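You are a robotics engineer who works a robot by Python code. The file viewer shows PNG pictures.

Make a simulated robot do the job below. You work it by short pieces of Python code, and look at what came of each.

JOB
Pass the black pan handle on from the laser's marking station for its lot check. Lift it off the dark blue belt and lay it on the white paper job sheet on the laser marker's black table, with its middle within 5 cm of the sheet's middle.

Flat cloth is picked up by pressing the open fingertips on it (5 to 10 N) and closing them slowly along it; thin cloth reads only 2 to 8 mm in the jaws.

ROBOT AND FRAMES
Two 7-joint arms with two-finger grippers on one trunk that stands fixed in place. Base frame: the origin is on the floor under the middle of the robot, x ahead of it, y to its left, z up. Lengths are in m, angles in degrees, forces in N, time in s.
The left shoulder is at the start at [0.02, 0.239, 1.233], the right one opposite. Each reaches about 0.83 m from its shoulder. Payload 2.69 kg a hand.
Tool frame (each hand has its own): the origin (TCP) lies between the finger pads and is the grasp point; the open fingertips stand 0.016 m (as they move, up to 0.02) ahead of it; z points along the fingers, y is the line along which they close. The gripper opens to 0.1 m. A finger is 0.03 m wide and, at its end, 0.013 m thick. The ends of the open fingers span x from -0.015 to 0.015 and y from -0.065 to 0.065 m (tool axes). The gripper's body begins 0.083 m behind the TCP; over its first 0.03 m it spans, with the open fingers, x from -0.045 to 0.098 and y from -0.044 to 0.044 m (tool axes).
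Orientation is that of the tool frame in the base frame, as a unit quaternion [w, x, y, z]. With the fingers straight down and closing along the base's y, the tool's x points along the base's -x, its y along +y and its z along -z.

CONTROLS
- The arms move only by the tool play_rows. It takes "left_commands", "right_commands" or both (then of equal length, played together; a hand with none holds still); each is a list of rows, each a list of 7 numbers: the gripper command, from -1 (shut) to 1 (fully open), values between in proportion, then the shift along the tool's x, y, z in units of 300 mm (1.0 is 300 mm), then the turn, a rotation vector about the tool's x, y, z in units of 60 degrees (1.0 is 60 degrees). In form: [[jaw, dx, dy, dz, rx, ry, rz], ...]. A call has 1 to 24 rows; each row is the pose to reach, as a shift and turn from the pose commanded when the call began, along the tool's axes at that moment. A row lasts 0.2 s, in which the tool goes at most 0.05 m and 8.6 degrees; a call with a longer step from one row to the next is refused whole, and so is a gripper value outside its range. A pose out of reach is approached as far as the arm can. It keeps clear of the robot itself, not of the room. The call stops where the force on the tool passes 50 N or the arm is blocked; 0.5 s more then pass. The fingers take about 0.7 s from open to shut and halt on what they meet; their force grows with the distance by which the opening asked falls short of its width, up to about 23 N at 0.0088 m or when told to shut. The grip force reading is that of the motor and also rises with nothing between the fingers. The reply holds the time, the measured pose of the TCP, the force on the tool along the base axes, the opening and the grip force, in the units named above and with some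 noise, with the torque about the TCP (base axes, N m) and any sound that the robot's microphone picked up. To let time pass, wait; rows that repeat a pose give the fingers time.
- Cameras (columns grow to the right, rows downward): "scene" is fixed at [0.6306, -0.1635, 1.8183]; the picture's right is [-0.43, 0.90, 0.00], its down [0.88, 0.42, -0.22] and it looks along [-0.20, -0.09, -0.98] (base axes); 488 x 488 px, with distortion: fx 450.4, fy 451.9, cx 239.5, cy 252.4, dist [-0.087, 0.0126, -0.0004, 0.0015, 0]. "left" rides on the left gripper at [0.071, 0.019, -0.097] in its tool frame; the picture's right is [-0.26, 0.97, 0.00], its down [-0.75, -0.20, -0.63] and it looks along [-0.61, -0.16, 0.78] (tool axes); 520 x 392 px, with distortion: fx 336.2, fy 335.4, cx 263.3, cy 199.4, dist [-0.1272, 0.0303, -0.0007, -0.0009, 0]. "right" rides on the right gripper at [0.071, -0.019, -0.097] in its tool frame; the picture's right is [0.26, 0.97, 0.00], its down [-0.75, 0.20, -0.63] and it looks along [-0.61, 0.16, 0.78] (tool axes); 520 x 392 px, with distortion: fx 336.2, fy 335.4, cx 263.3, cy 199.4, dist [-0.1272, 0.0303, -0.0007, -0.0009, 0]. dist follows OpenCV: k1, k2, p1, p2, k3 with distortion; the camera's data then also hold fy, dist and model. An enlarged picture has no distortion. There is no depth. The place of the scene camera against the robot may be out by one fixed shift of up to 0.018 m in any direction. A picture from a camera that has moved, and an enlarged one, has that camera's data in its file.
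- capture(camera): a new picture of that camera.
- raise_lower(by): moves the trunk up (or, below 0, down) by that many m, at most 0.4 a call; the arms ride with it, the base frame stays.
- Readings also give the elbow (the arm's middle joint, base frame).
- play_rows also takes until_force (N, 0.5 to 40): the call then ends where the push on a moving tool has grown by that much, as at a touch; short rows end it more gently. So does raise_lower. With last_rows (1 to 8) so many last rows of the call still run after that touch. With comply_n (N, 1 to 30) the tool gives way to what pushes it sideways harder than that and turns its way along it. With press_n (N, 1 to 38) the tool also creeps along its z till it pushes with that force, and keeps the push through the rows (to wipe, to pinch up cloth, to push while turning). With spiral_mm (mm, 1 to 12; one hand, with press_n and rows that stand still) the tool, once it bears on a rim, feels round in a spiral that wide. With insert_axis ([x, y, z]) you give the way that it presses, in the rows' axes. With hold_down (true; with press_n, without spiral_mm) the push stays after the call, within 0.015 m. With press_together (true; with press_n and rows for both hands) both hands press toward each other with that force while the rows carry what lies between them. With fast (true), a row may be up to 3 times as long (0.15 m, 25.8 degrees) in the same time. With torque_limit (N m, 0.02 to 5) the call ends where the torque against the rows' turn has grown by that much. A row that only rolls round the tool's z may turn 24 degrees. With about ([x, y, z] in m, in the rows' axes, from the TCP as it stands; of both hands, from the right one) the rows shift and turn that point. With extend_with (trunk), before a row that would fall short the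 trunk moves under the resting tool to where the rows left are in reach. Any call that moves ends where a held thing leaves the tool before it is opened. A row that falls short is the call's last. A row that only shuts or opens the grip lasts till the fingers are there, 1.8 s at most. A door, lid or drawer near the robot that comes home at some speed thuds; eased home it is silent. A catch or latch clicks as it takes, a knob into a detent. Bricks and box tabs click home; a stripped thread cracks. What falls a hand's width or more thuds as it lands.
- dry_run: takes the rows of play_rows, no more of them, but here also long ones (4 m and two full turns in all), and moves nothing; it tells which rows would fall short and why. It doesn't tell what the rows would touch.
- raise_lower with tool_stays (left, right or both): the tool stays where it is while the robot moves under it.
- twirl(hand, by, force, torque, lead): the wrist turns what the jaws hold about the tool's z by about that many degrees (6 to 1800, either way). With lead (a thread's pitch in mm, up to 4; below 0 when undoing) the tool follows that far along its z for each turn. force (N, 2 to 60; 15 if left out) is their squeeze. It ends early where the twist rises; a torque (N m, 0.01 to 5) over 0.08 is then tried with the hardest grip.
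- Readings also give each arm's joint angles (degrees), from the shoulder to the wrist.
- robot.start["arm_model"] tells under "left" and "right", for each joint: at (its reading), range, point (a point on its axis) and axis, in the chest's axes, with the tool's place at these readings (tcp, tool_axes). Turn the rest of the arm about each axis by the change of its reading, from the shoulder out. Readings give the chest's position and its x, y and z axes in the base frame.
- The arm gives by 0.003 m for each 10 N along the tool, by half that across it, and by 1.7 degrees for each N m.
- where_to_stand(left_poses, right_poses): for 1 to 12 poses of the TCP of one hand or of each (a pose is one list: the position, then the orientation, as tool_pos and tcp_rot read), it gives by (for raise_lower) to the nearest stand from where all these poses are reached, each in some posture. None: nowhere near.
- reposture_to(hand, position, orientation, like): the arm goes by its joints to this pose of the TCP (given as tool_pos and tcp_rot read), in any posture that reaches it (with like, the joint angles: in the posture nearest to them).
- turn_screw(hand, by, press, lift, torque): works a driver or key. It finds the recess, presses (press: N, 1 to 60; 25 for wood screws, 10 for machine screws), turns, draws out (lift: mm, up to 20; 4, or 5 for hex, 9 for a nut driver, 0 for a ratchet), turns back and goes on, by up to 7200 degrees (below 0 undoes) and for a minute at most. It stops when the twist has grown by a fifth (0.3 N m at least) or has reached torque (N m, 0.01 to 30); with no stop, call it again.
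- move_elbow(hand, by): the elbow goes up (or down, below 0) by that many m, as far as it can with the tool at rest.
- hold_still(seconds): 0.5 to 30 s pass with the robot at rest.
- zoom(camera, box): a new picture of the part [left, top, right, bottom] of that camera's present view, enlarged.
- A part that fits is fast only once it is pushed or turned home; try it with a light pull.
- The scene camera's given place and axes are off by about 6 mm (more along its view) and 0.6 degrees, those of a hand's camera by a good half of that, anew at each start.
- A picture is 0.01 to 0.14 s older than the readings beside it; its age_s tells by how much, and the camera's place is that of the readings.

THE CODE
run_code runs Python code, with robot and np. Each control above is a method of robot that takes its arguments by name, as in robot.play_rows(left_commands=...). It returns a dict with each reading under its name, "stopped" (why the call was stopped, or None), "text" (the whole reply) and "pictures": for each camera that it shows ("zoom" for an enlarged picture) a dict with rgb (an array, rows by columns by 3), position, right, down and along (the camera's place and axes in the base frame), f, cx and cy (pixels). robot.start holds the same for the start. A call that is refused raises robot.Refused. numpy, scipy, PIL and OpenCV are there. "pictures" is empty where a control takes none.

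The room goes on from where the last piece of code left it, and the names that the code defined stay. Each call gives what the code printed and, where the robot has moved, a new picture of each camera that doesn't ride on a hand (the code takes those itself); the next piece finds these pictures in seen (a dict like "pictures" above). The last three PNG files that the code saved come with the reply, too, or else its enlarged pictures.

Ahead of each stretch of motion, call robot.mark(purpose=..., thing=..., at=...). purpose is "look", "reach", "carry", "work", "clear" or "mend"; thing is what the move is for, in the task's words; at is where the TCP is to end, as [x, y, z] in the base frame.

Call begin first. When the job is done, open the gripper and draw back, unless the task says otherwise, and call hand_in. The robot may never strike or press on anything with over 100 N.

Request:
begin()

```text
The code runs in /workdir/runs/start0.
time_s: 0.0
left_tool_pos: [0.4303, -0.0214, 1.2307]
left_tcp_rot: [0.0, 0.0, 1.0, 0.001]
left_contact_force: [0.4, 0.8, -1.4]
left_ft_torque: [0.0, -0.03, 0.02]
left_opening: 0.1001
left_grasp_force: 0.0
left_joint angles: [152.6, -8.4, 39.6, 81.0, -12.4, -72.3, 42.8]
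left_elbow: [0.1857, 0.1728, 1.5018]
right_tool_pos: [0.2881, -0.4031, 1.2211]
right_tcp_rot: [-0.009, 0.0, 1.0, 0.002]
right_contact_force: [-0.3, 0.1, 0.5]
right_ft_torque: [-0.03, 0.01, 0.02]
right_opening: 0.1
right_grasp_force: 0.1
right_joint angles: [171.9, -11.4, -43.7, 121.1, 16.0, -61.9, -50.8]
right_elbow: [0.0874, -0.1929, 1.5453]
trunk travel left (down, up): [-0.459, 0.231]
chest position: [0.0206, -0.0008, 1.2324]
chest axes: [[0.9999, 0.0001, -0.0172], [-0.0001, 1.0, 0.0], [0.0172, 0.0, 0.9999]]
at 0 s; pictures: scene
```

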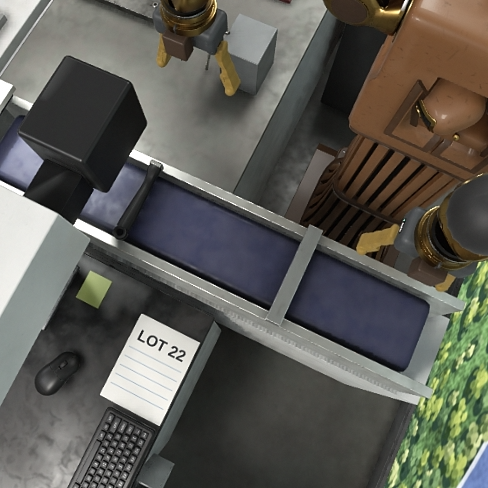

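```python
from PIL import Image
import cv2
print(robot.start.keys())
print({k:v for k,v in robot.start['pictures']['scene'].items() if k!='rgb'})
def save(p,name,s=1):
    im=Image.fromarray(p['rgb'])
    if s!=1: im=im.resize((int(im.width*s),int(im.height*s)),Image.LANCZOS)
    im.save(name)
S0=robot.start['pictures']['scene']
save(S0,'s0.png',2)
L0=robot.capture(camera='left')['pictures']['left']; save(L0,'l0.png',2)
R0=robot.capture(camera='right')['pictures']['right']; save(R0,'r0.png',2)
for p in (L0,R0): print({k:v for k,v in p.items() if k!='rgb'})
print(robot.start['arm_model'])
```

```text
dict_keys(['stopped', 'text', 'time_s', 'left_tool_pos', 'left_tcp_rot', 'left_contact_force', 'left_ft_torque', 'left_opening', 'left_grasp_force', 'left_joint angles', 'left_elbow', 'right_tool_pos', 'right_tcp_rot', 'right_contact_force', 'right_ft_torque', 'right_opening', 'right_grasp_force', 'right_joint angles', 'right_elbow', 'trunk travel left (down, up)', 'chest position', 'chest axes', 'pictures', 'arm_model'])
{'position': array([ 0.6306, -0.1635,  1.8183]), 'right': array([-0.4339,  0.9009,  0.    ]), 'down': array([ 0.8794,  0.4235, -0.2175]), 'along': array([-0.1959, -0.0944, -0.9761]), 'f': 450.4, 'cx': 239.5, 'cy': 252.4, 'fy': 451.9, 'dist': array([-0.087 ,  0.0126, -0.0004,  0.0015,  0.    ]), 'model': 'radial', 'age_s': 0.044}
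{'position': array([ 0.3589, -0.0022,  1.328 ]), 'right': array([2.579e-01, 9.662e-01, 8.000e-04]), 'down': array([ 0.7514, -0.201 ,  0.6285]), 'along': array([ 0.6074, -0.1615, -0.7778]), 'f': 336.2, 'cx': 263.3, 'cy': 199.4, 'fy': 335.4, 'dist': array([-0.1272,  0.0303, -0.0007, -0.0009,  0.    ]), 'model': 'radial', 'age_s': 0.037}
{'position': array([ 0.2189, -0.4228,  1.32  ]), 'right': array([-0.2561,  0.9666,  0.0095]), 'down': array([0.7603, 0.1953, 0.6195]), 'along': array([ 0.597 ,  0.1658, -0.7849]), 'f': 336.2, 'cx': 263.3, 'cy': 199.4, 'fy': 335.4, 'dist': array([-0.1272,  0.0303, -0.0007, -0.0009,  0.    ]), 'model': 'radial', 'age_s': 0.048}
{'left': {'at': [152.59, -8.45, 39.62, 80.95, -12.43, -72.25, 42.77], 'range': [[-66.0, 170.0], [-23.0, 147.0], [-147.0, 147.0], [2.0, 144.0], [-164.0, 164.0], [-115.0, 115.0], [-172.0, 172.0]], 'point': [[-0.0012, 0.1698, 0.0004], [-0.0012, 0.2389, 0.0004], [0.0414, 0.2247, 0.0861], [0.1599, 0.1728, 0.2734], [0.2373, 0.11, 0.2744], [0.3808, -0.0208, 0.2173], [0.3827, -0.0207, 0.1623]], 'axis': [[0.0, -1.0, 0.0], [-0.8955, 0.0, 0.4451], [-0.4402, 0.1469, -0.8858], [0.6214, 0.762, -0.1825], [-0.7093, 0.646, 0.2821], [-0.6785, -0.7342, -0.0245], [-0.034, -0.002, 0.9994]], 'slides': [False, False, False, False, False, False, False], 'tcp': [0.3878, -0.0204, 0.0124], 'tool_axes': [[-0.9994, -0.0002, -0.034], [-0.0003, 1.0, 0.002], [0.034, 0.002, -0.9994]]}, 'right': {'at': [171.92, -11.39, -43.73, 121.12, 15.96, -61.87, -50.85], 'range': [[-66.0, 170.0], [-23.0, 147.0], [-147.0, 147.0], [2.0, 144.0], [-164.0, 164.0], [-115.0, 115.0], [-172.0, 172.0]], 'point': [[-0.0012, -0.1697, 0.0004], [-0.0012, -0.2388, 0.0004], [0.0105, -0.2197, 0.0945], [0.0596, -0.1951, 0.3154], [0.1277, -0.2655, 0.2967], [0.2422, -0.4035, 0.2029],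 [0.2432, -0.4033, 0.1479]], 'axis': [[0.0, -1.0, 0.0], [0.9923, 0.0, -0.1236], [0.1211, 0.1975, 0.9728], [0.6684, 0.7083, -0.227], [0.5657, -0.6822, -0.4632], [-0.7755, -0.6312, -0.0173], [0.0193, 0.0038, -0.9998]], 'slides': [False, False, False, False, False, False, False], 'tcp': [0.2461, -0.4027, -0.002], 'tool_axes': [[-0.9998, 0.0003, -0.0193], [0.0002, 1.0, 0.0038], [0.0193, 0.0038, -0.9998]]}}
at 0 s; pictures: s0.png, l0.png, r0.png
```

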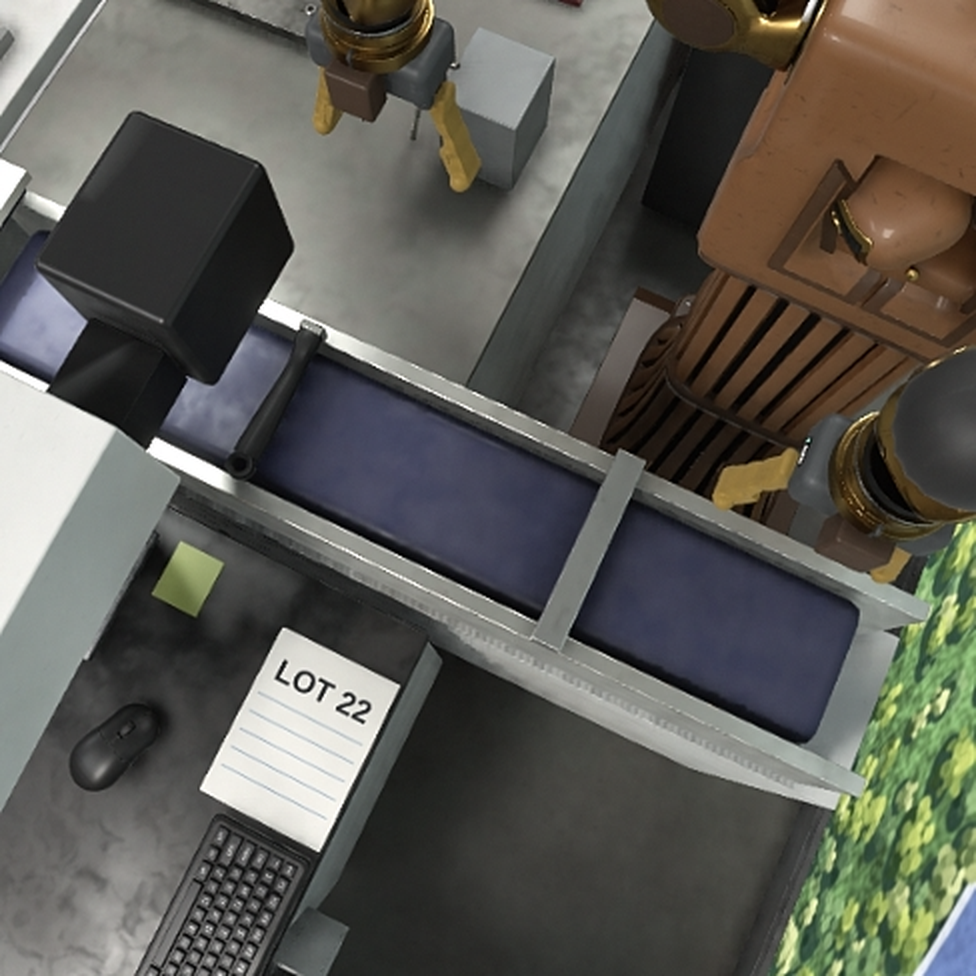

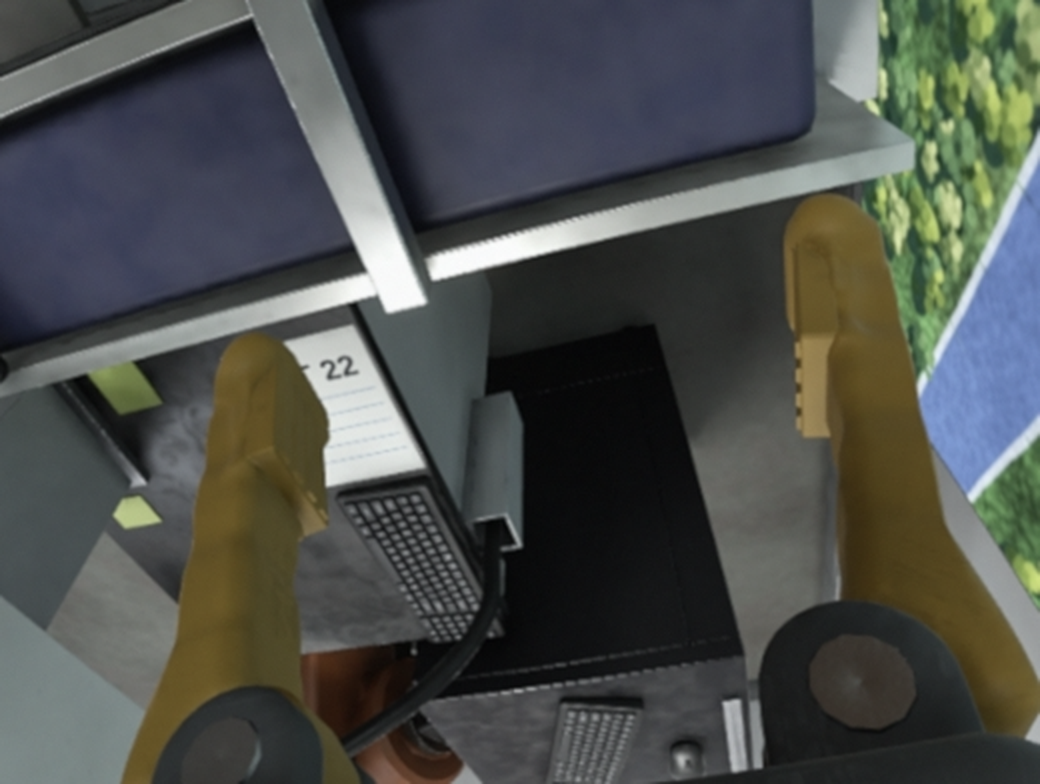

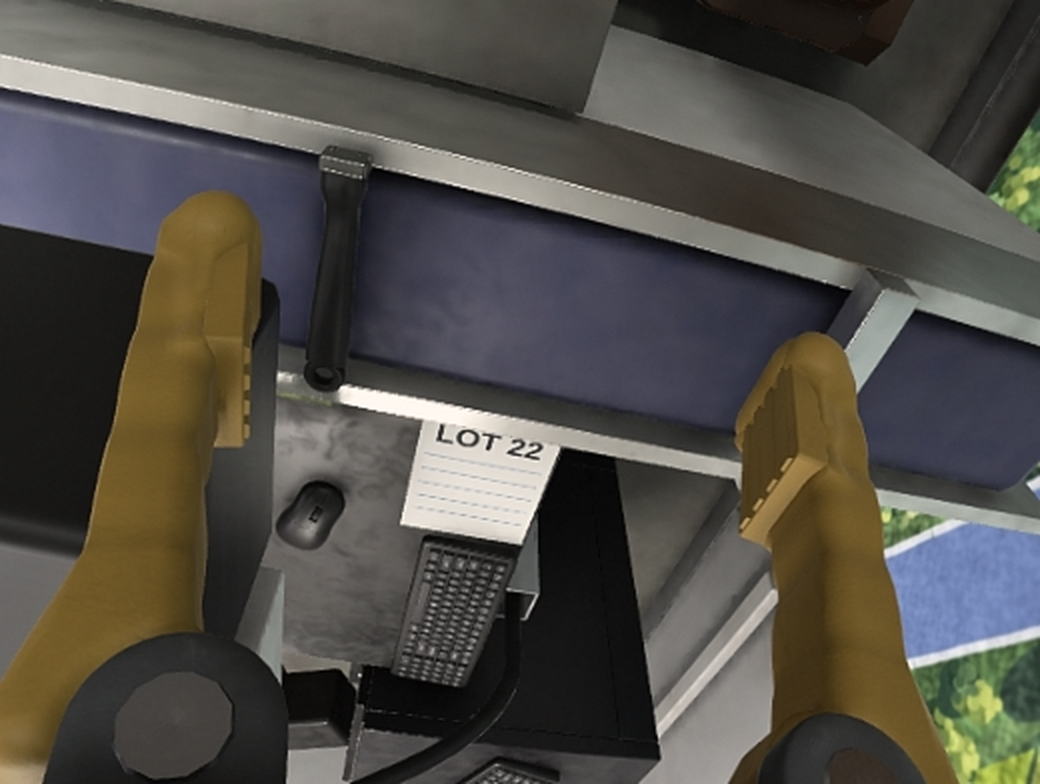

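```python
def zoom(cam,box):
    r=robot.zoom(camera=cam,box=box); return r['pictures']['zoom']
Zs=zoom('scene',[90,150,190,250]); save(Zs,'zs.png',2)
Zr=zoom('right',[100,60,250,210]); save(Zr,'zr.png',2)
for p in (Zs,Zr): print(p['rgb'].shape,{k:v for k,v in p.items() if k!='rgb'})
```

```text
(488, 488, 3) {'position': array([ 0.6306, -0.1635,  1.8183]), 'right': array([-0.4339,  0.9009,  0.    ]), 'down': array([ 0.8794,  0.4235, -0.2175]), 'along': array([-0.1959, -0.0944, -0.9761]), 'f': 2147.9, 'cx': 724.4, 'cy': 496.5, 'age_s': 0.044}
(392, 520, 3) {'position': array([ 0.2189, -0.4228,  1.32  ]), 'right': array([-0.2561,  0.9666,  0.0095]), 'down': array([0.7603, 0.1953, 0.6195]), 'along': array([ 0.597 ,  0.1658, -0.7849]), 'f': 833.8, 'cx': 489.4, 'cy': 364.2, 'age_s': 0.048}
at 0 s; pictures: zs.png, zr.png
```

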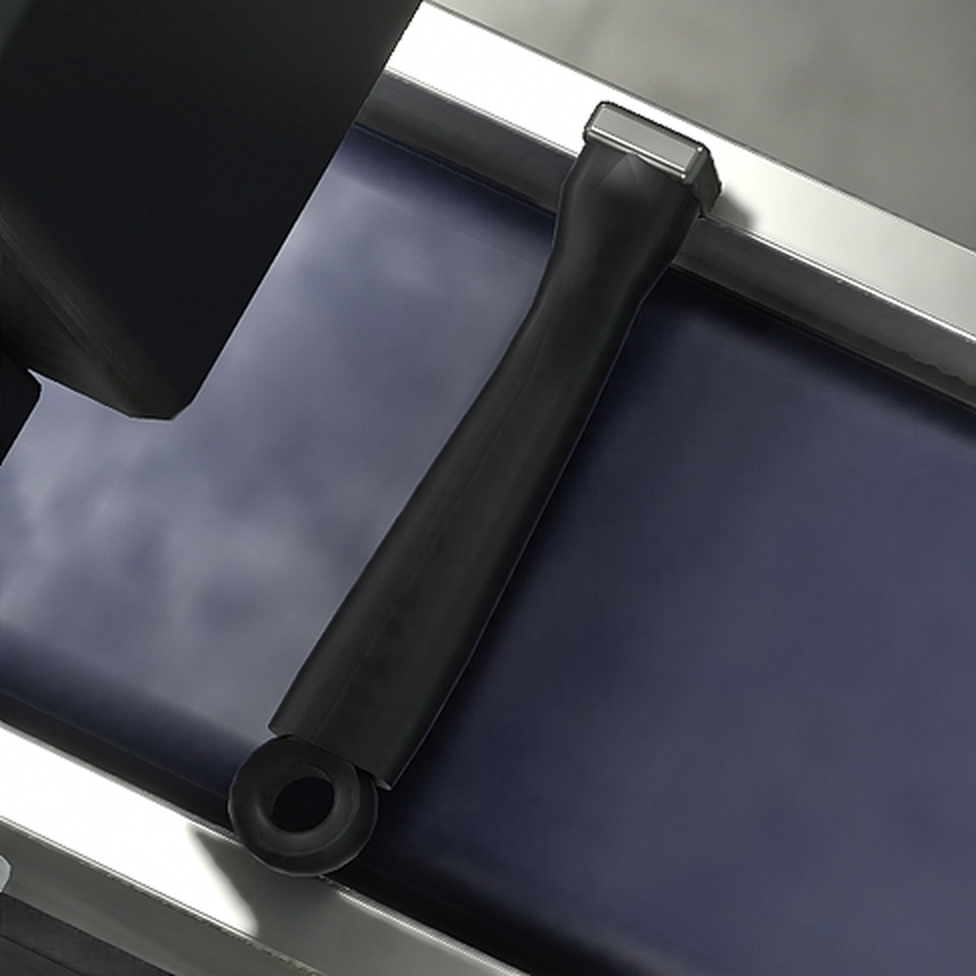

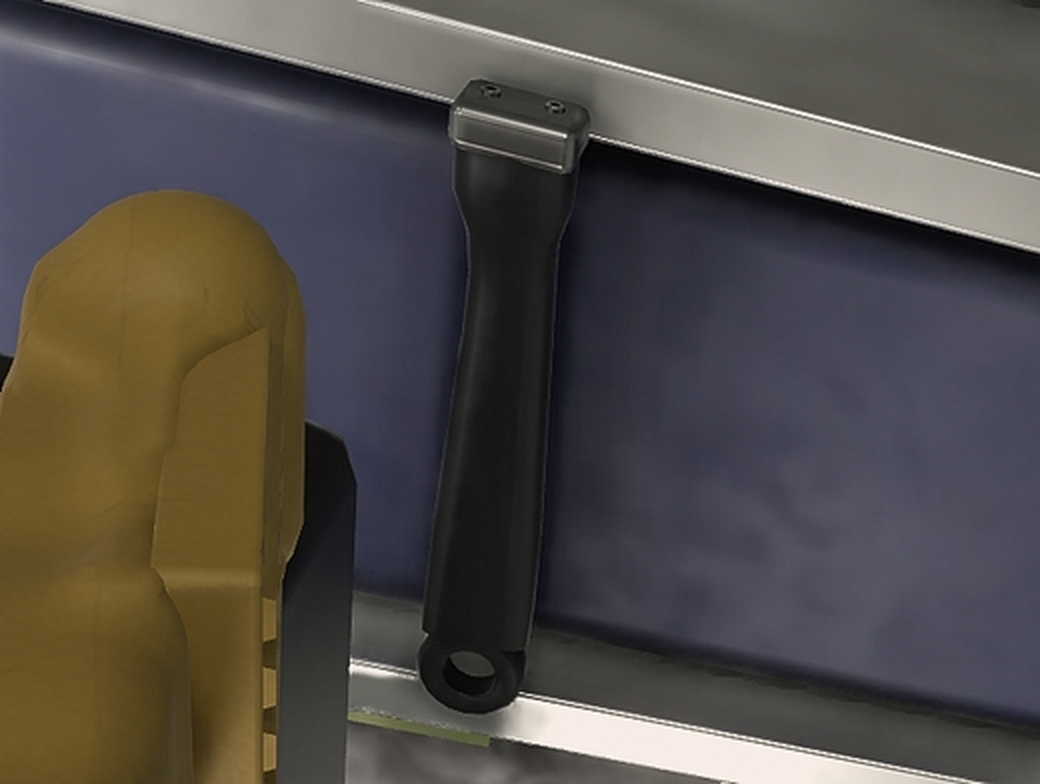

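```python
def ray(p,u,v):
    fy=p.get('fy',p['f'])
    if 'dist' in p:
        K=np.array([[p['f'],0,p['cx']],[0,fy,p['cy']],[0,0,1]])
        x,y=cv2.undistortPoints(np.array([[[u,v]]],float),K,np.array(p['dist'],float))[0,0]
    else:
        x,y=(u-p['cx'])/p['f'],(v-p['cy'])/fy
    d=x*np.array(p['right'])+y*np.array(p['down'])+np.array(p['along'])
    return np.array(p['position']),d/np.linalg.norm(d)
def tri(*obs):
    A=np.zeros((3,3));b=np.zeros(3);rs=[]
    for p,u,v in obs:
        o,d=ray(p,u,v);M=np.eye(3)-np.outer(d,d);A+=M;b+=M@o;rs.append((o,M))
    X=np.linalg.solve(A,b)
    return X.round(4),[round(float(np.linalg.norm(M@(X-o))),4) for o,M in rs]
def onz(p,u,v,z):
    o,d=ray(p,u,v);return (o+d*(z-o[2])/d[2]).round(4)
def proj(p,X):
    d=np.array(X)-p['position'];c=np.array([d@p['right'],d@p['down'],d@p['along']])
    fy=p.get('fy',p['f'])
    K=np.array([[p['f'],0,p['cx']],[0,fy,p['cy']],[0,0,1]])
    return cv2.projectPoints(c.reshape(1,1,3),np.zeros(3),np.zeros(3),K,np.array(p.get('dist',np.zeros(5)),float))[0][0,0]
h=lambda p,u,v:(p,(u-0.5)/2,(v-0.5)/2)
print('ring',tri(h(Zs,298,800),h(Zr,468,678)))
print('cap top',tri(h(Zs,647,138),h(Zr,512,138)))
print('cap corner +y,+x',tri(h(Zs,688,178),h(Zr,568,170)))
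print('cap corner -y,+x',tri(h(Zs,587,131),h(Zr,455,142)))
print('sheet far -y',tri(h(S0,201,789),h(R0,401,524)))
print('sheet far +y',tri(h(S0,320,851),h(R0,523,544),h(L0,425,467)))
print('sheet near +y',tri(h(S0,399,686),h(L0,354,325)))
print('bar far +y',tri(h(S0,560,650),h(L0,425,304)))
print('bar near +y',tri(h(S0,645,461),h(R0,918,297)))
print('mouse wheel',tri(h(S0,126,731),h(R0,316,514)))
Zs2=zoom('scene',[0,40,170,240]); save(Zs2,'zs2.png',2)
Zs3=zoom('scene',[80,295,230,445]); save(Zs3,'zs3.png',2)
Zr3=zoom('right',[170,190,310,300]); save(Zr3,'zr3.png',2)
```

```text
ring (array([ 0.5228, -0.4857,  0.9437]), [0.0009, 0.0009])
cap top (array([ 0.3628, -0.4849,  0.9564]), [0.0008, 0.0008])
cap corner +y,+x (array([ 0.367 , -0.4727,  0.956 ]), [0.0007, 0.0007])
cap corner -y,+x (array([ 0.3669, -0.4971,  0.9564]), [0.0005, 0.0005])
sheet far -y (array([ 0.8513, -0.4058,  0.7813]), [0.0014, 0.0014])
sheet far +y (array([ 0.8507, -0.2542,  0.7817]), [0.0011, 0.0012, 0.0008])
sheet near +y (array([ 0.6514, -0.254 ,  0.7829]), [0.0014, 0.0014])
bar far +y (array([ 0.5514, -0.1184,  0.9663]), [0.0007, 0.0007])
bar near +y (array([ 0.3488, -0.1205,  0.9572]), [0.0034, 0.0034])
mouse wheel (array([ 0.8288, -0.5042,  0.8082]), [0.0003, 0.0003])
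at 0 s; pictures: zs2.png, zs3.png, zr3.png
```

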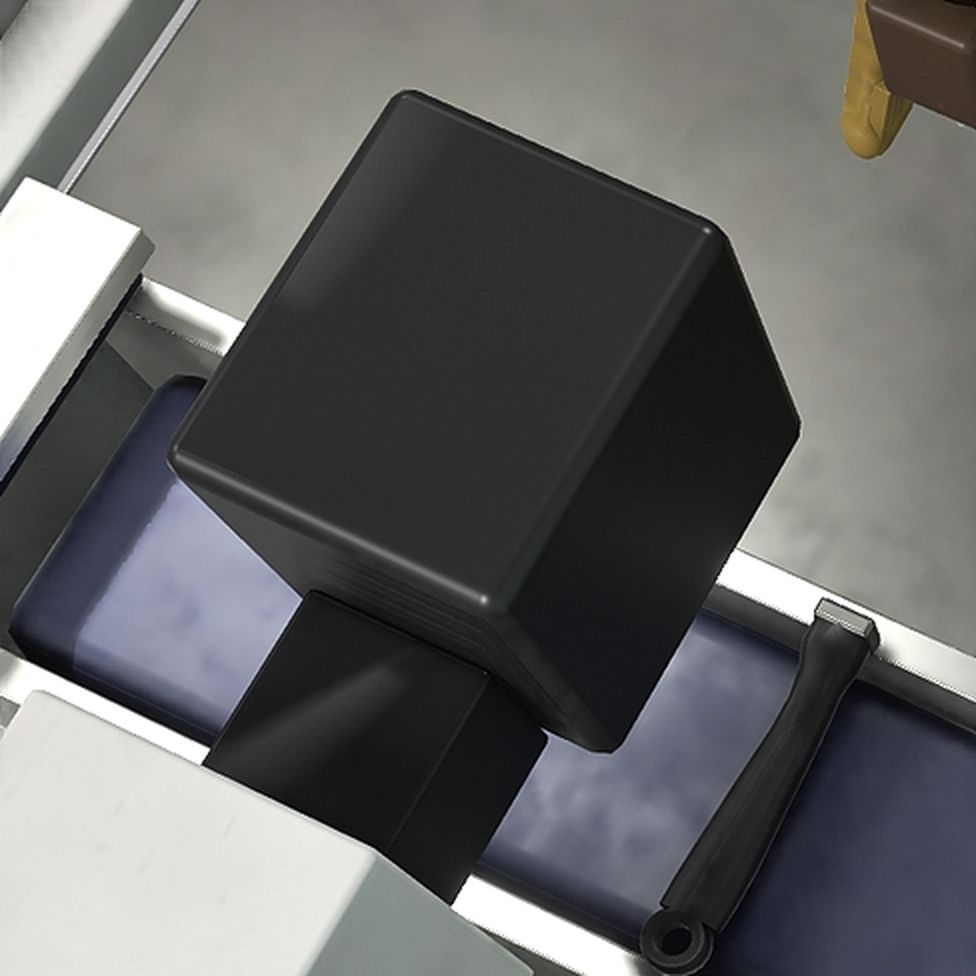

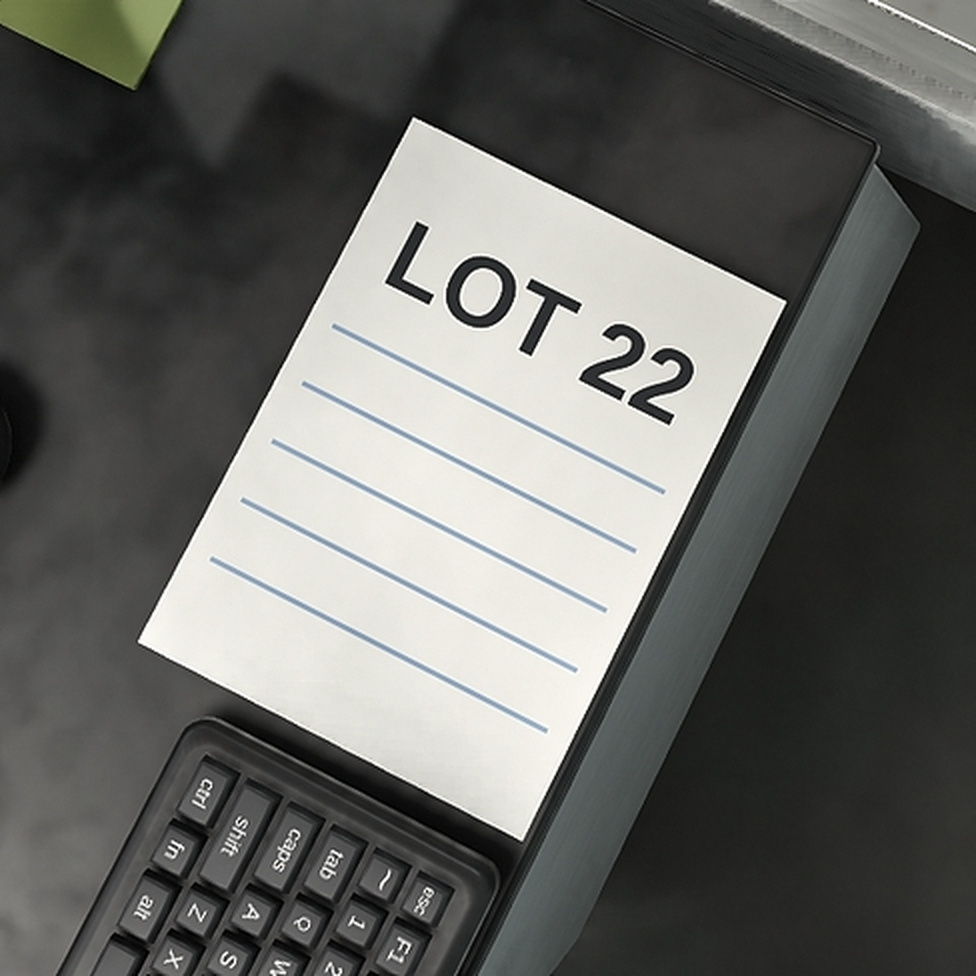

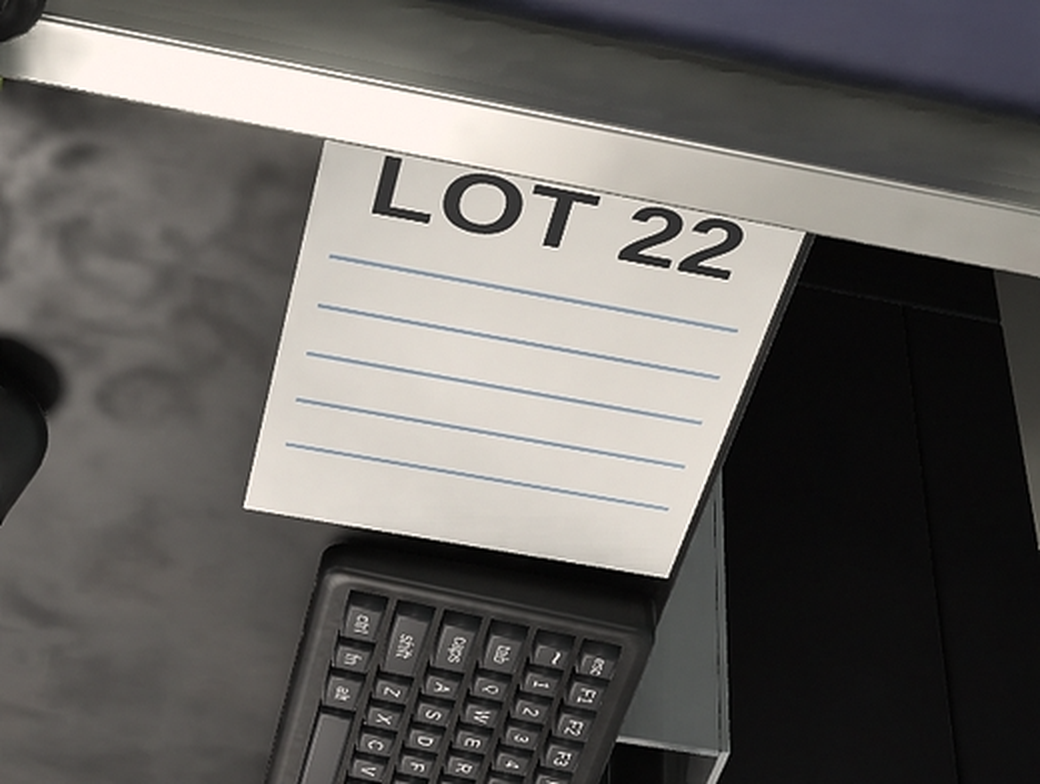

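```python
print('head bottom near +y',tri(h(Zs2,800,425),h(Zr,342,438)))
for z in (1.0,1.02,1.04,1.06,1.08,1.1):
    print(z,onz(*h(Zs2,800,425),z),onz(*h(Zs2,608,752),z))
for z in (1.15,1.18,1.2,1.22,1.24,1.26,1.28):
    print(z,onz(*h(Zs2,718,226),z),onz(*h(Zs2,492,610),z),onz(*h(Zs2,400,88),z),onz(*h(Zs2,165,462),z))
print('cab')
for z in (1.1,1.15,1.2,1.25,1.3,1.35):
    print(z,onz(*h(S0,112,426),z),onz(*h(S0,180,479),z),onz(*h(S0,0,650),z),onz(*h(S0,0,810),z))
print(tri(h(S0,180,479),h(R0,283,570)))
print('sheet',tri(h(Zs3,138,641),h(Zr3,244,508)),tri(h(Zs3,523,841),h(Zr3,667,578)),tri(h(Zs3,333,326),h(Zr3,330,256)),tri(h(Zs3,665,492),h(Zr3,737,330)))
cs=np.array([onz(*h(Zs3,*q),0.782) for q in [(138,641),(523,841),(786,301),(414,117)]]);print(cs,cs.mean(0))
Zl=zoom('left',[0,130,200,392]); save(Zl,'zl.png',2)
Zr4=zoom('right',[0,100,260,392]); save(Zr4,'zr4.png',2)
Zs4=zoom('scene',[0,170,240,410]); save(Zs4,'zs4.png',2)
```

```text
head bottom near +y (array([ 0.3507, -0.4781,  1.1096]), [0.0005, 0.0005])
1.0 [ 0.3073 -0.5262  1.    ] [ 0.4715 -0.5274  1.    ]
1.02 [ 0.3152 -0.5173  1.02  ] [ 0.4754 -0.5185  1.02  ]
1.04 [ 0.3231 -0.5084  1.04  ] [ 0.4793 -0.5096  1.04  ]
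1.06 [ 0.331  -0.4996  1.06  ] [ 0.4832 -0.5007  1.06  ]
1.08 [ 0.3389 -0.4907  1.08  ] [ 0.4871 -0.4918  1.08  ]
1.1 [ 0.3468 -0.4818  1.1   ] [ 0.4909 -0.4829  1.1   ]
1.15 [ 0.3108 -0.5229  1.15  ] [ 0.4732 -0.5216  1.15  ] [ 0.3116 -0.6538  1.15  ] [ 0.4746 -0.6515  1.15  ]
1.18 [ 0.3251 -0.5068  1.18  ] [ 0.4802 -0.5055  1.18  ] [ 0.3259 -0.6317  1.18  ] [ 0.4816 -0.6296  1.18  ]
1.2 [ 0.3347 -0.496   1.2   ] [ 0.485  -0.4948  1.2   ] [ 0.3355 -0.6171  1.2   ] [ 0.4863 -0.615   1.2   ]
1.22 [ 0.3443 -0.4853  1.22  ] [ 0.4897 -0.4841  1.22  ] [ 0.345  -0.6024  1.22  ] [ 0.491  -0.6004  1.22  ]
1.24 [ 0.3539 -0.4745  1.24  ] [ 0.4944 -0.4733  1.24  ] [ 0.3546 -0.5877  1.24  ] [ 0.4956 -0.5858  1.24  ]
1.26 [ 0.3634 -0.4638  1.26  ] [ 0.4991 -0.4626  1.26  ] [ 0.3641 -0.5731  1.26  ] [ 0.5003 -0.5712  1.26  ]
1.28 [ 0.373 -0.453  1.28 ] [ 0.5038 -0.4519  1.28  ] [ 0.3737 -0.5584  1.28  ] [ 0.505  -0.5566  1.28  ]
cab
1.1 [ 0.5599 -0.5435  1.1   ] [ 0.5744 -0.467   1.1   ] [ 0.7635 -0.5318  1.1   ] [ 0.871 -0.467  1.1  ]
1.15 [ 0.5648 -0.517   1.15  ] [ 0.5783 -0.4459  1.15  ] [ 0.7543 -0.5061  1.15  ] [ 0.8543 -0.4459  1.15  ]
1.2 [ 0.5697 -0.4906  1.2   ] [ 0.5823 -0.4248  1.2   ] [ 0.745  -0.4805  1.2   ] [ 0.8376 -0.4248  1.2   ]
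1.25 [ 0.5747 -0.4641  1.25  ] [ 0.5862 -0.4036  1.25  ] [ 0.7358 -0.4549  1.25  ] [ 0.8208 -0.4036  1.25  ]
1.3 [ 0.5796 -0.4377  1.3   ] [ 0.5901 -0.3825  1.3   ] [ 0.7265 -0.4292  1.3   ] [ 0.8041 -0.3825  1.3   ]
1.35 [ 0.5845 -0.4112  1.35  ] [ 0.594  -0.3614  1.35  ] [ 0.7173 -0.4036  1.35  ] [ 0.7873 -0.3614  1.35  ]
(array([ 0.5722, -0.4793,  1.0714]), [0.0002, 0.0002])
sheet (array([ 0.8522, -0.4062,  0.7821]), [0.0009, 0.0009]) (array([ 0.8527, -0.2549,  0.7814]), [0.002, 0.002]) (array([ 0.728 , -0.3969,  0.7823]), [0.0011, 0.0011]) (array([ 0.728 , -0.2641,  0.7816]), [0.0018, 0.0018])
[[ 0.8519 -0.4053  0.782 ]
 [ 0.8517 -0.253   0.782 ]
 [ 0.6495 -0.2537  0.782 ]
 [ 0.6496 -0.4052  0.782 ]] [ 0.750675 -0.3293    0.782   ]
at 0 s; pictures: zl.png, zr4.png, zs4.png
```

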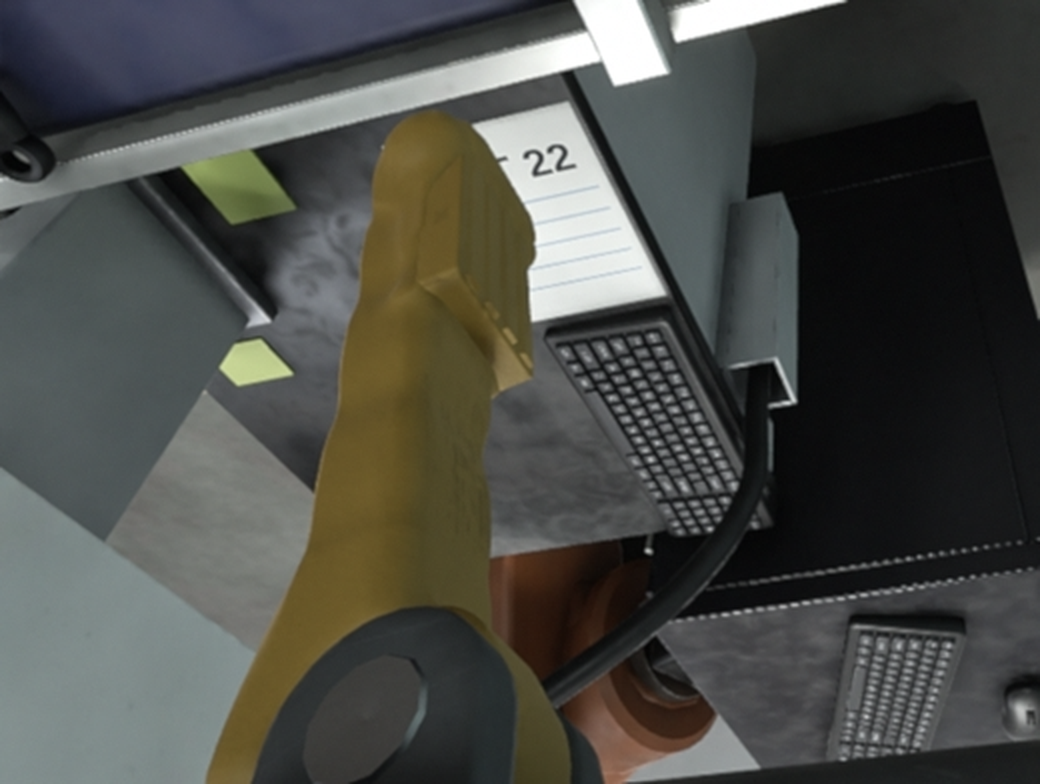

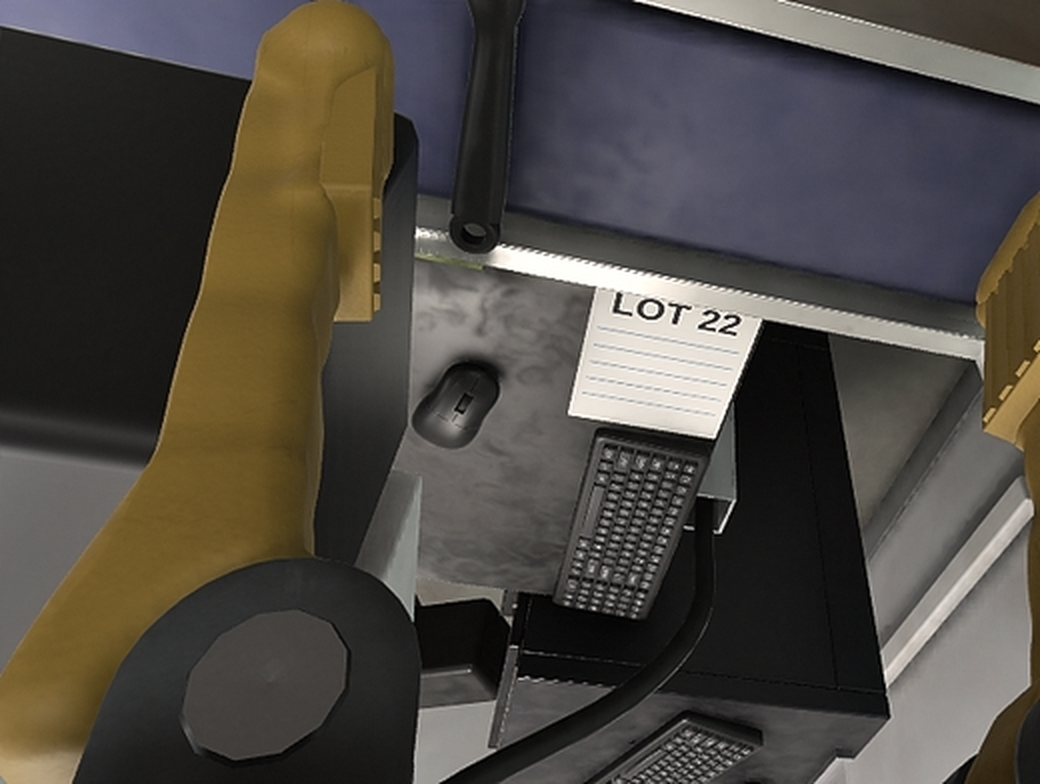

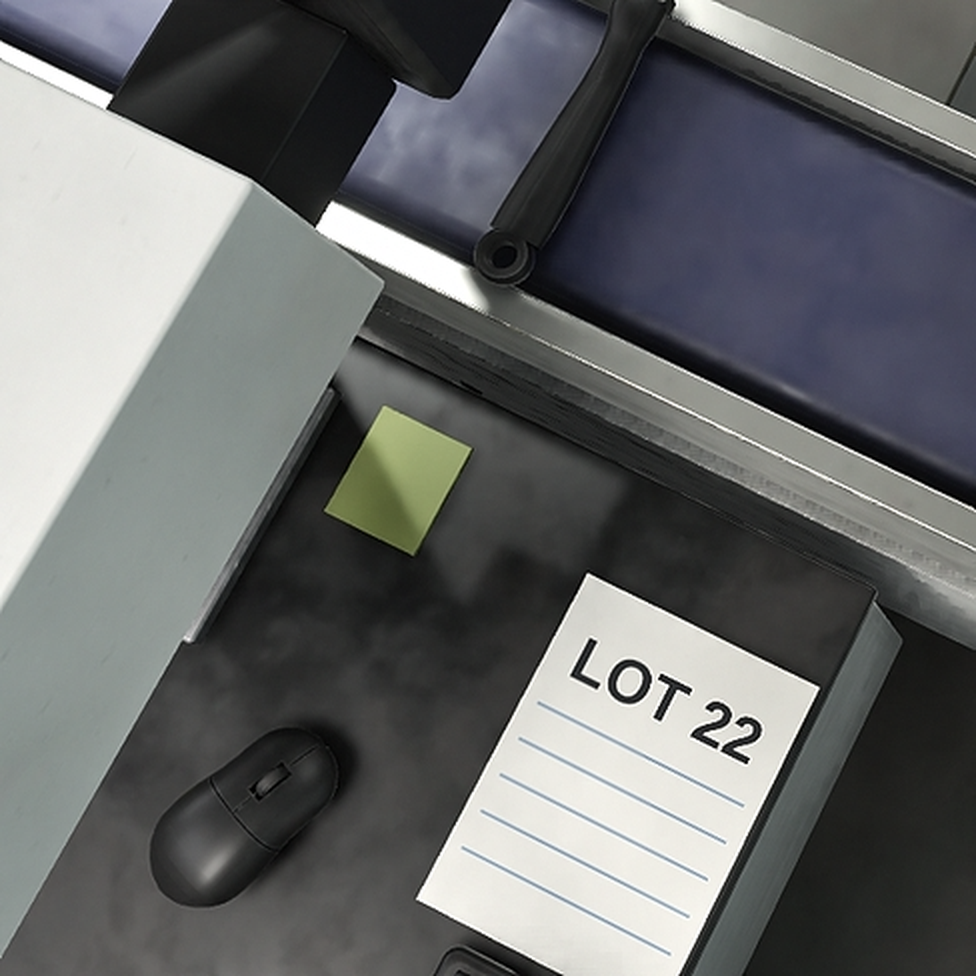

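```python
def line2(pa,qa,pb,qb,y):
    rows=[];rhs=[]
    for p,q in ((pa,qa),(pb,qb)):
        o,d1=ray(*h(p,*q[0]));_,d2=ray(*h(p,*q[1]));n=np.cross(d1,d2);n/=np.linalg.norm(n)
        rows.append([n[0],n[2]]);rhs.append(n@o-n[1]*y)
    return np.linalg.solve(rows,rhs).round(4)
print('near inner',line2(Zs,[(383,68),(976,340)],Zr,[(45,0),(1040,255)],-0.485))
print('near outer',line2(Zs,[(420,0),(976,262)],Zr,[(360,0),(1040,175)],-0.485))
print('far inner',line2(Zs,[(0,720),(530,975)],Zr,[(352,660),(1040,775)],-0.485))
print('far outer',line2(Zs,[(0,815),(340,975)],Zr,[(352,705),(810,783)],-0.485))
Za=zoom('scene',[340,160,488,308]); save(Za,'za.png',2)
Zb=zoom('scene',[140,0,260,120]); save(Zb,'zb.png',2)
Zc=zoom('left',[0,140,80,220]); save(Zc,'zc.png',2)
```

```text
near inner [0.367  0.9361]
near outer [0.3496 0.9349]
far inner [0.5334 0.9315]
far outer [0.551  0.9307]
at 0 s; pictures: za.png, zb.png, zc.png
```

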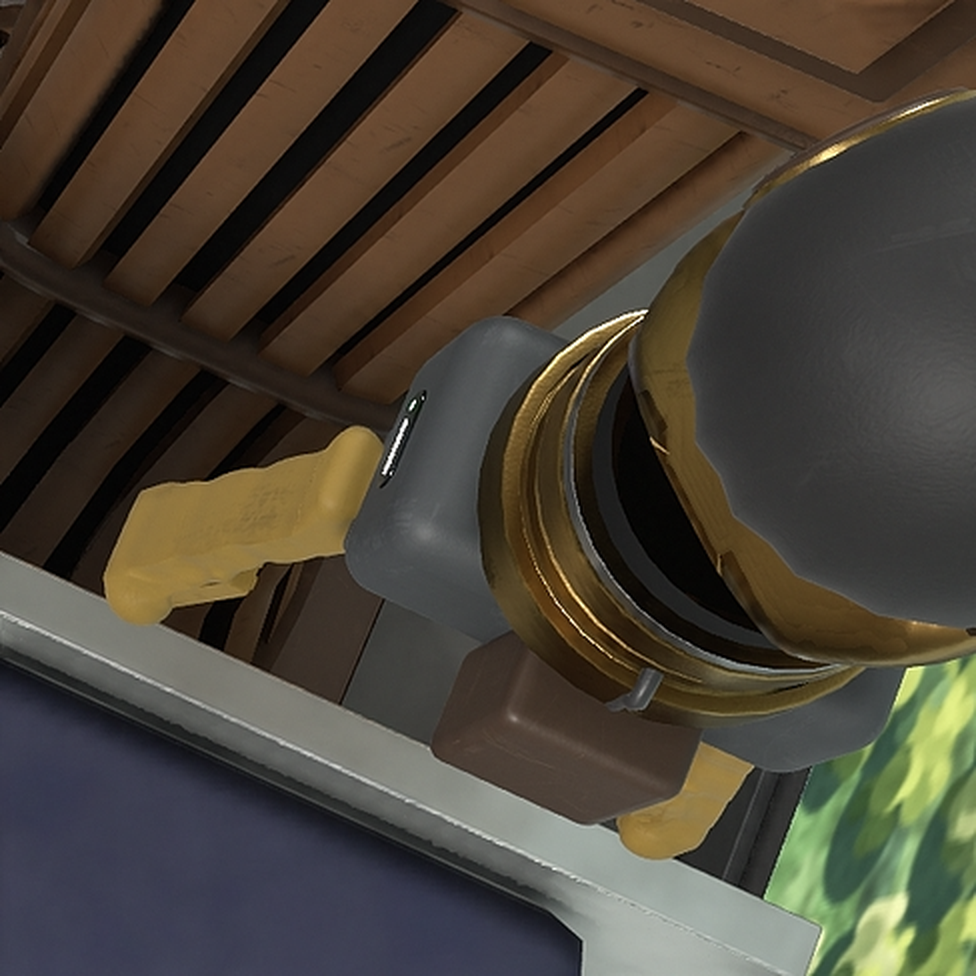

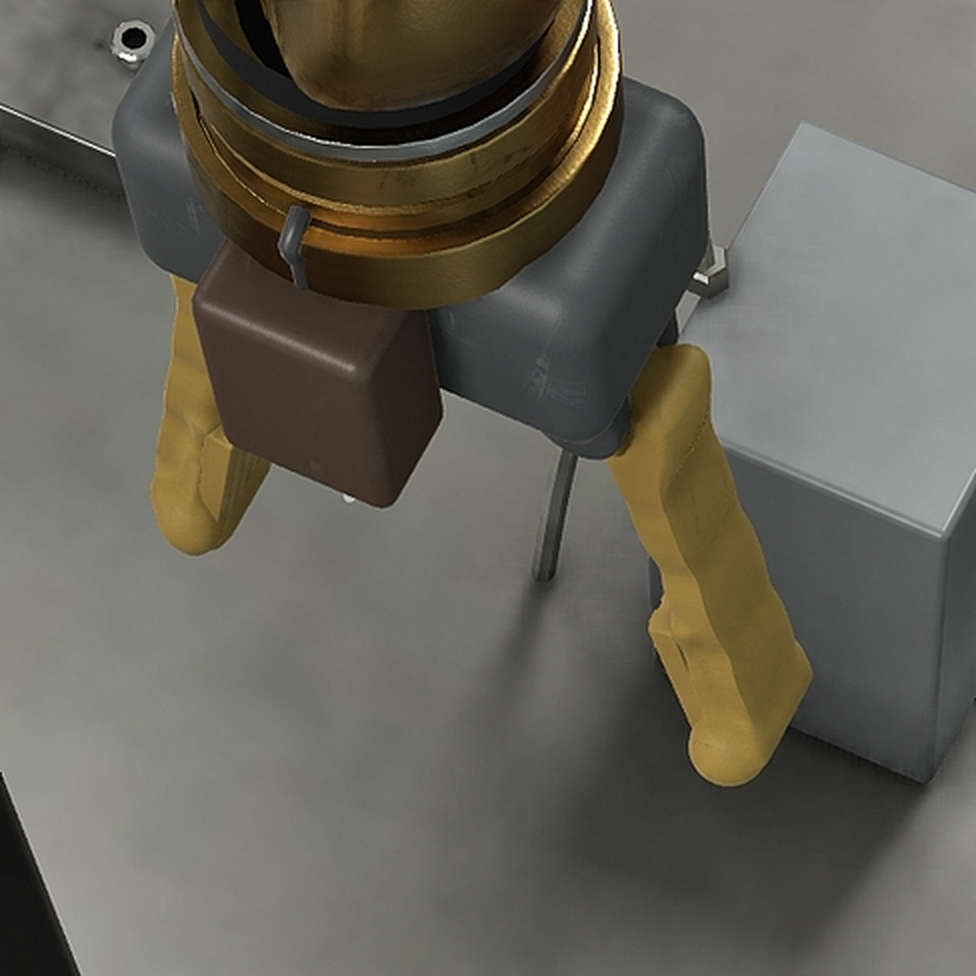

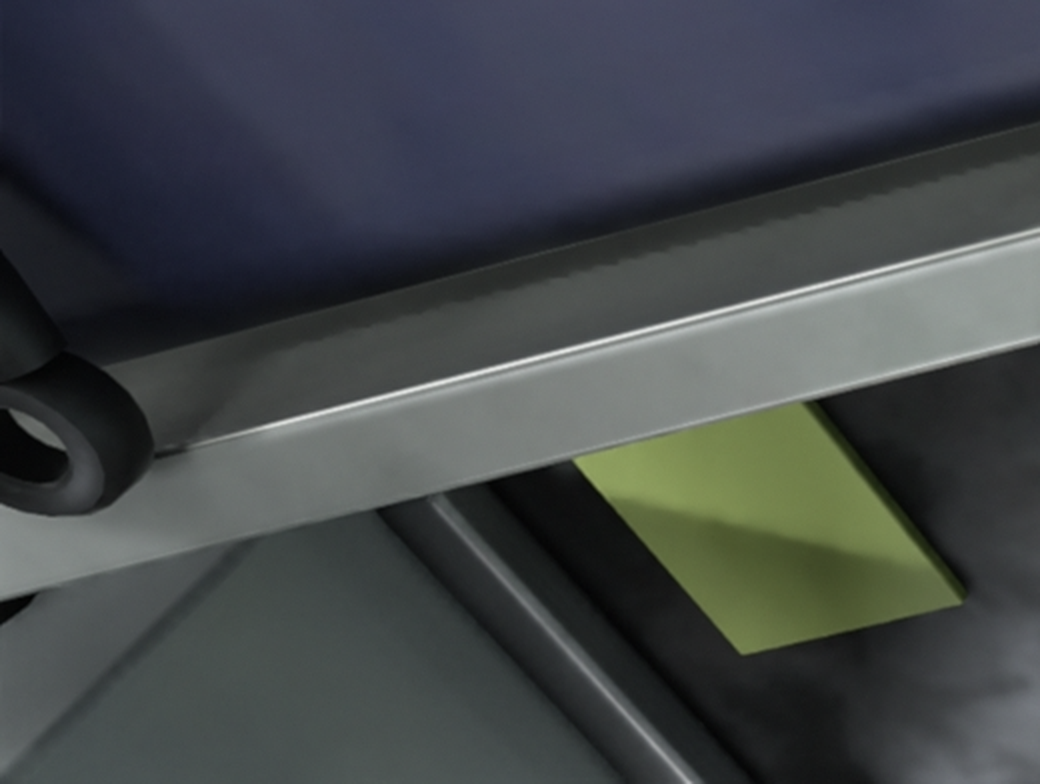

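```python
from scipy.spatial.transform import Rotation as Rot, Slerp
def Rq(q): return Rot.from_quat([q[1],q[2],q[3],q[0]])
def qR(R): q=R.as_quat(); return [float(q[3]),float(q[0]),float(q[1]),float(q[2])]
def onx(p,u,v,x):
    o,d=ray(p,u,v);return (o+d*(x-o[0])/d[0]).round(4)
print('belt at far rail',onx(*h(Zr,540,630),0.533),onx(*h(Zr,1040,728),0.533),onx(*h(Zc,600,237),0.533),onx(*h(Zc,600,342),0.533))
print('belt at near rail',onx(*h(Zs,976,425),0.367),onx(*h(Zs,357,122),0.367))
st=robot.start
def overlay(p,pos,q,name):
    im=cv2.resize(p['rgb'],None,fx=2,fy=2,interpolation=cv2.INTER_CUBIC).copy();R=Rq(q)
    P=lambda v:tuple((proj(p,np.array(pos)+R.apply(v))*2+.5).round().astype(int).tolist())
    def poly(vs,c):
        for a,b in zip(vs,vs[1:]+vs[:1]): cv2.line(im,P(a),P(b),c,1,cv2.LINE_AA)
    for z in (-0.083,-0.125): poly([[sx*0.028,sy*0.062,z] for sx,sy in((1,1),(1,-1),(-1,-1),(-1,1))],(255,0,0))
    for z,r in ((-0.13,0.048),(-0.16,0.044),(-0.205,0.05)): poly([[r*np.cos(a),r*np.sin(a),z] for a in np.linspace(0,6.28,40)],(0,255,0))
    for s in (1,-1): poly([[0.015,s*0.05,0.016],[0.015,s*0.065,0.016],[-0.015,s*0.065,0.016],[-0.015,s*0.05,0.016]],(0,255,255))
    cv2.circle(im,P([0.071,0,-0.097]),5,(255,0,255),-1)
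    Image.fromarray(im).save(name)
overlay(Za,st['left_tool_pos'],st['left_tcp_rot'],'oa.png')
overlay(Zb,st['right_tool_pos'],st['right_tcp_rot'],'ob.png')
for a,b in [((272,728),(388,790)),((355,580),(478,645)),((430,470),(540,522)),((500,365),(597,402)),((535,295),(630,328)),((560,200),(685,235))]:
    A=onz(*h(Zs,*a),0.943);B=onz(*h(Zs,*b),0.943);print('S',A,B,round(B[1]-A[1],4))
for a,b in [((424,630),(530,650)),((436,510),(543,530)),((453,400),(550,420)),((466,300),(555,320)),((468,240),(558,255)),((454,175),(576,195))]:
    A=onz(*h(Zr,*a),0.943);B=onz(*h(Zr,*b),0.943);print('R',A,B,round(B[1]-A[1],4))
```

```text
belt at far rail [ 0.533  -0.4737  0.9021] [ 0.533  -0.3154  0.9002] [ 0.533  -0.402   0.9014] [ 0.533  -0.3774  0.9413]
belt at near rail [ 0.367  -0.4124  0.8741] [ 0.367  -0.5723  0.8877]
S [ 0.5112 -0.4976  0.943 ] [ 0.5125 -0.469   0.943 ] 0.0286
S [ 0.4748 -0.4977  0.943 ] [ 0.4761 -0.4671  0.943 ] 0.0306
S [ 0.4461 -0.4951  0.943 ] [ 0.4462 -0.4683  0.943 ] 0.0268
S [ 0.4186 -0.493   0.943 ] [ 0.417  -0.4701  0.943 ] 0.0229
S [ 0.4012 -0.4938  0.943 ] [ 0.399  -0.4717  0.943 ] 0.0221
S [ 0.3795 -0.4994  0.943 ] [ 0.3749 -0.471   0.943 ] 0.0284
R [ 0.5101 -0.4994  0.943 ] [ 0.5097 -0.4707  0.943 ] 0.0287
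R [ 0.4707 -0.4986  0.943 ] [ 0.4699 -0.4711  0.943 ] 0.0275
R [ 0.4376 -0.4964  0.943 ] [ 0.4371 -0.4726  0.943 ] 0.0238
R [ 0.4101 -0.4952  0.943 ] [ 0.4099 -0.4742  0.943 ] 0.021
R [ 0.3949 -0.4958  0.943 ] [ 0.3933 -0.4752  0.943 ] 0.0206
R [ 0.3802 -0.5     0.943 ] [ 0.3778 -0.4727  0.943 ] 0.0273
at 0 s; pictures: oa.png, ob.png
```

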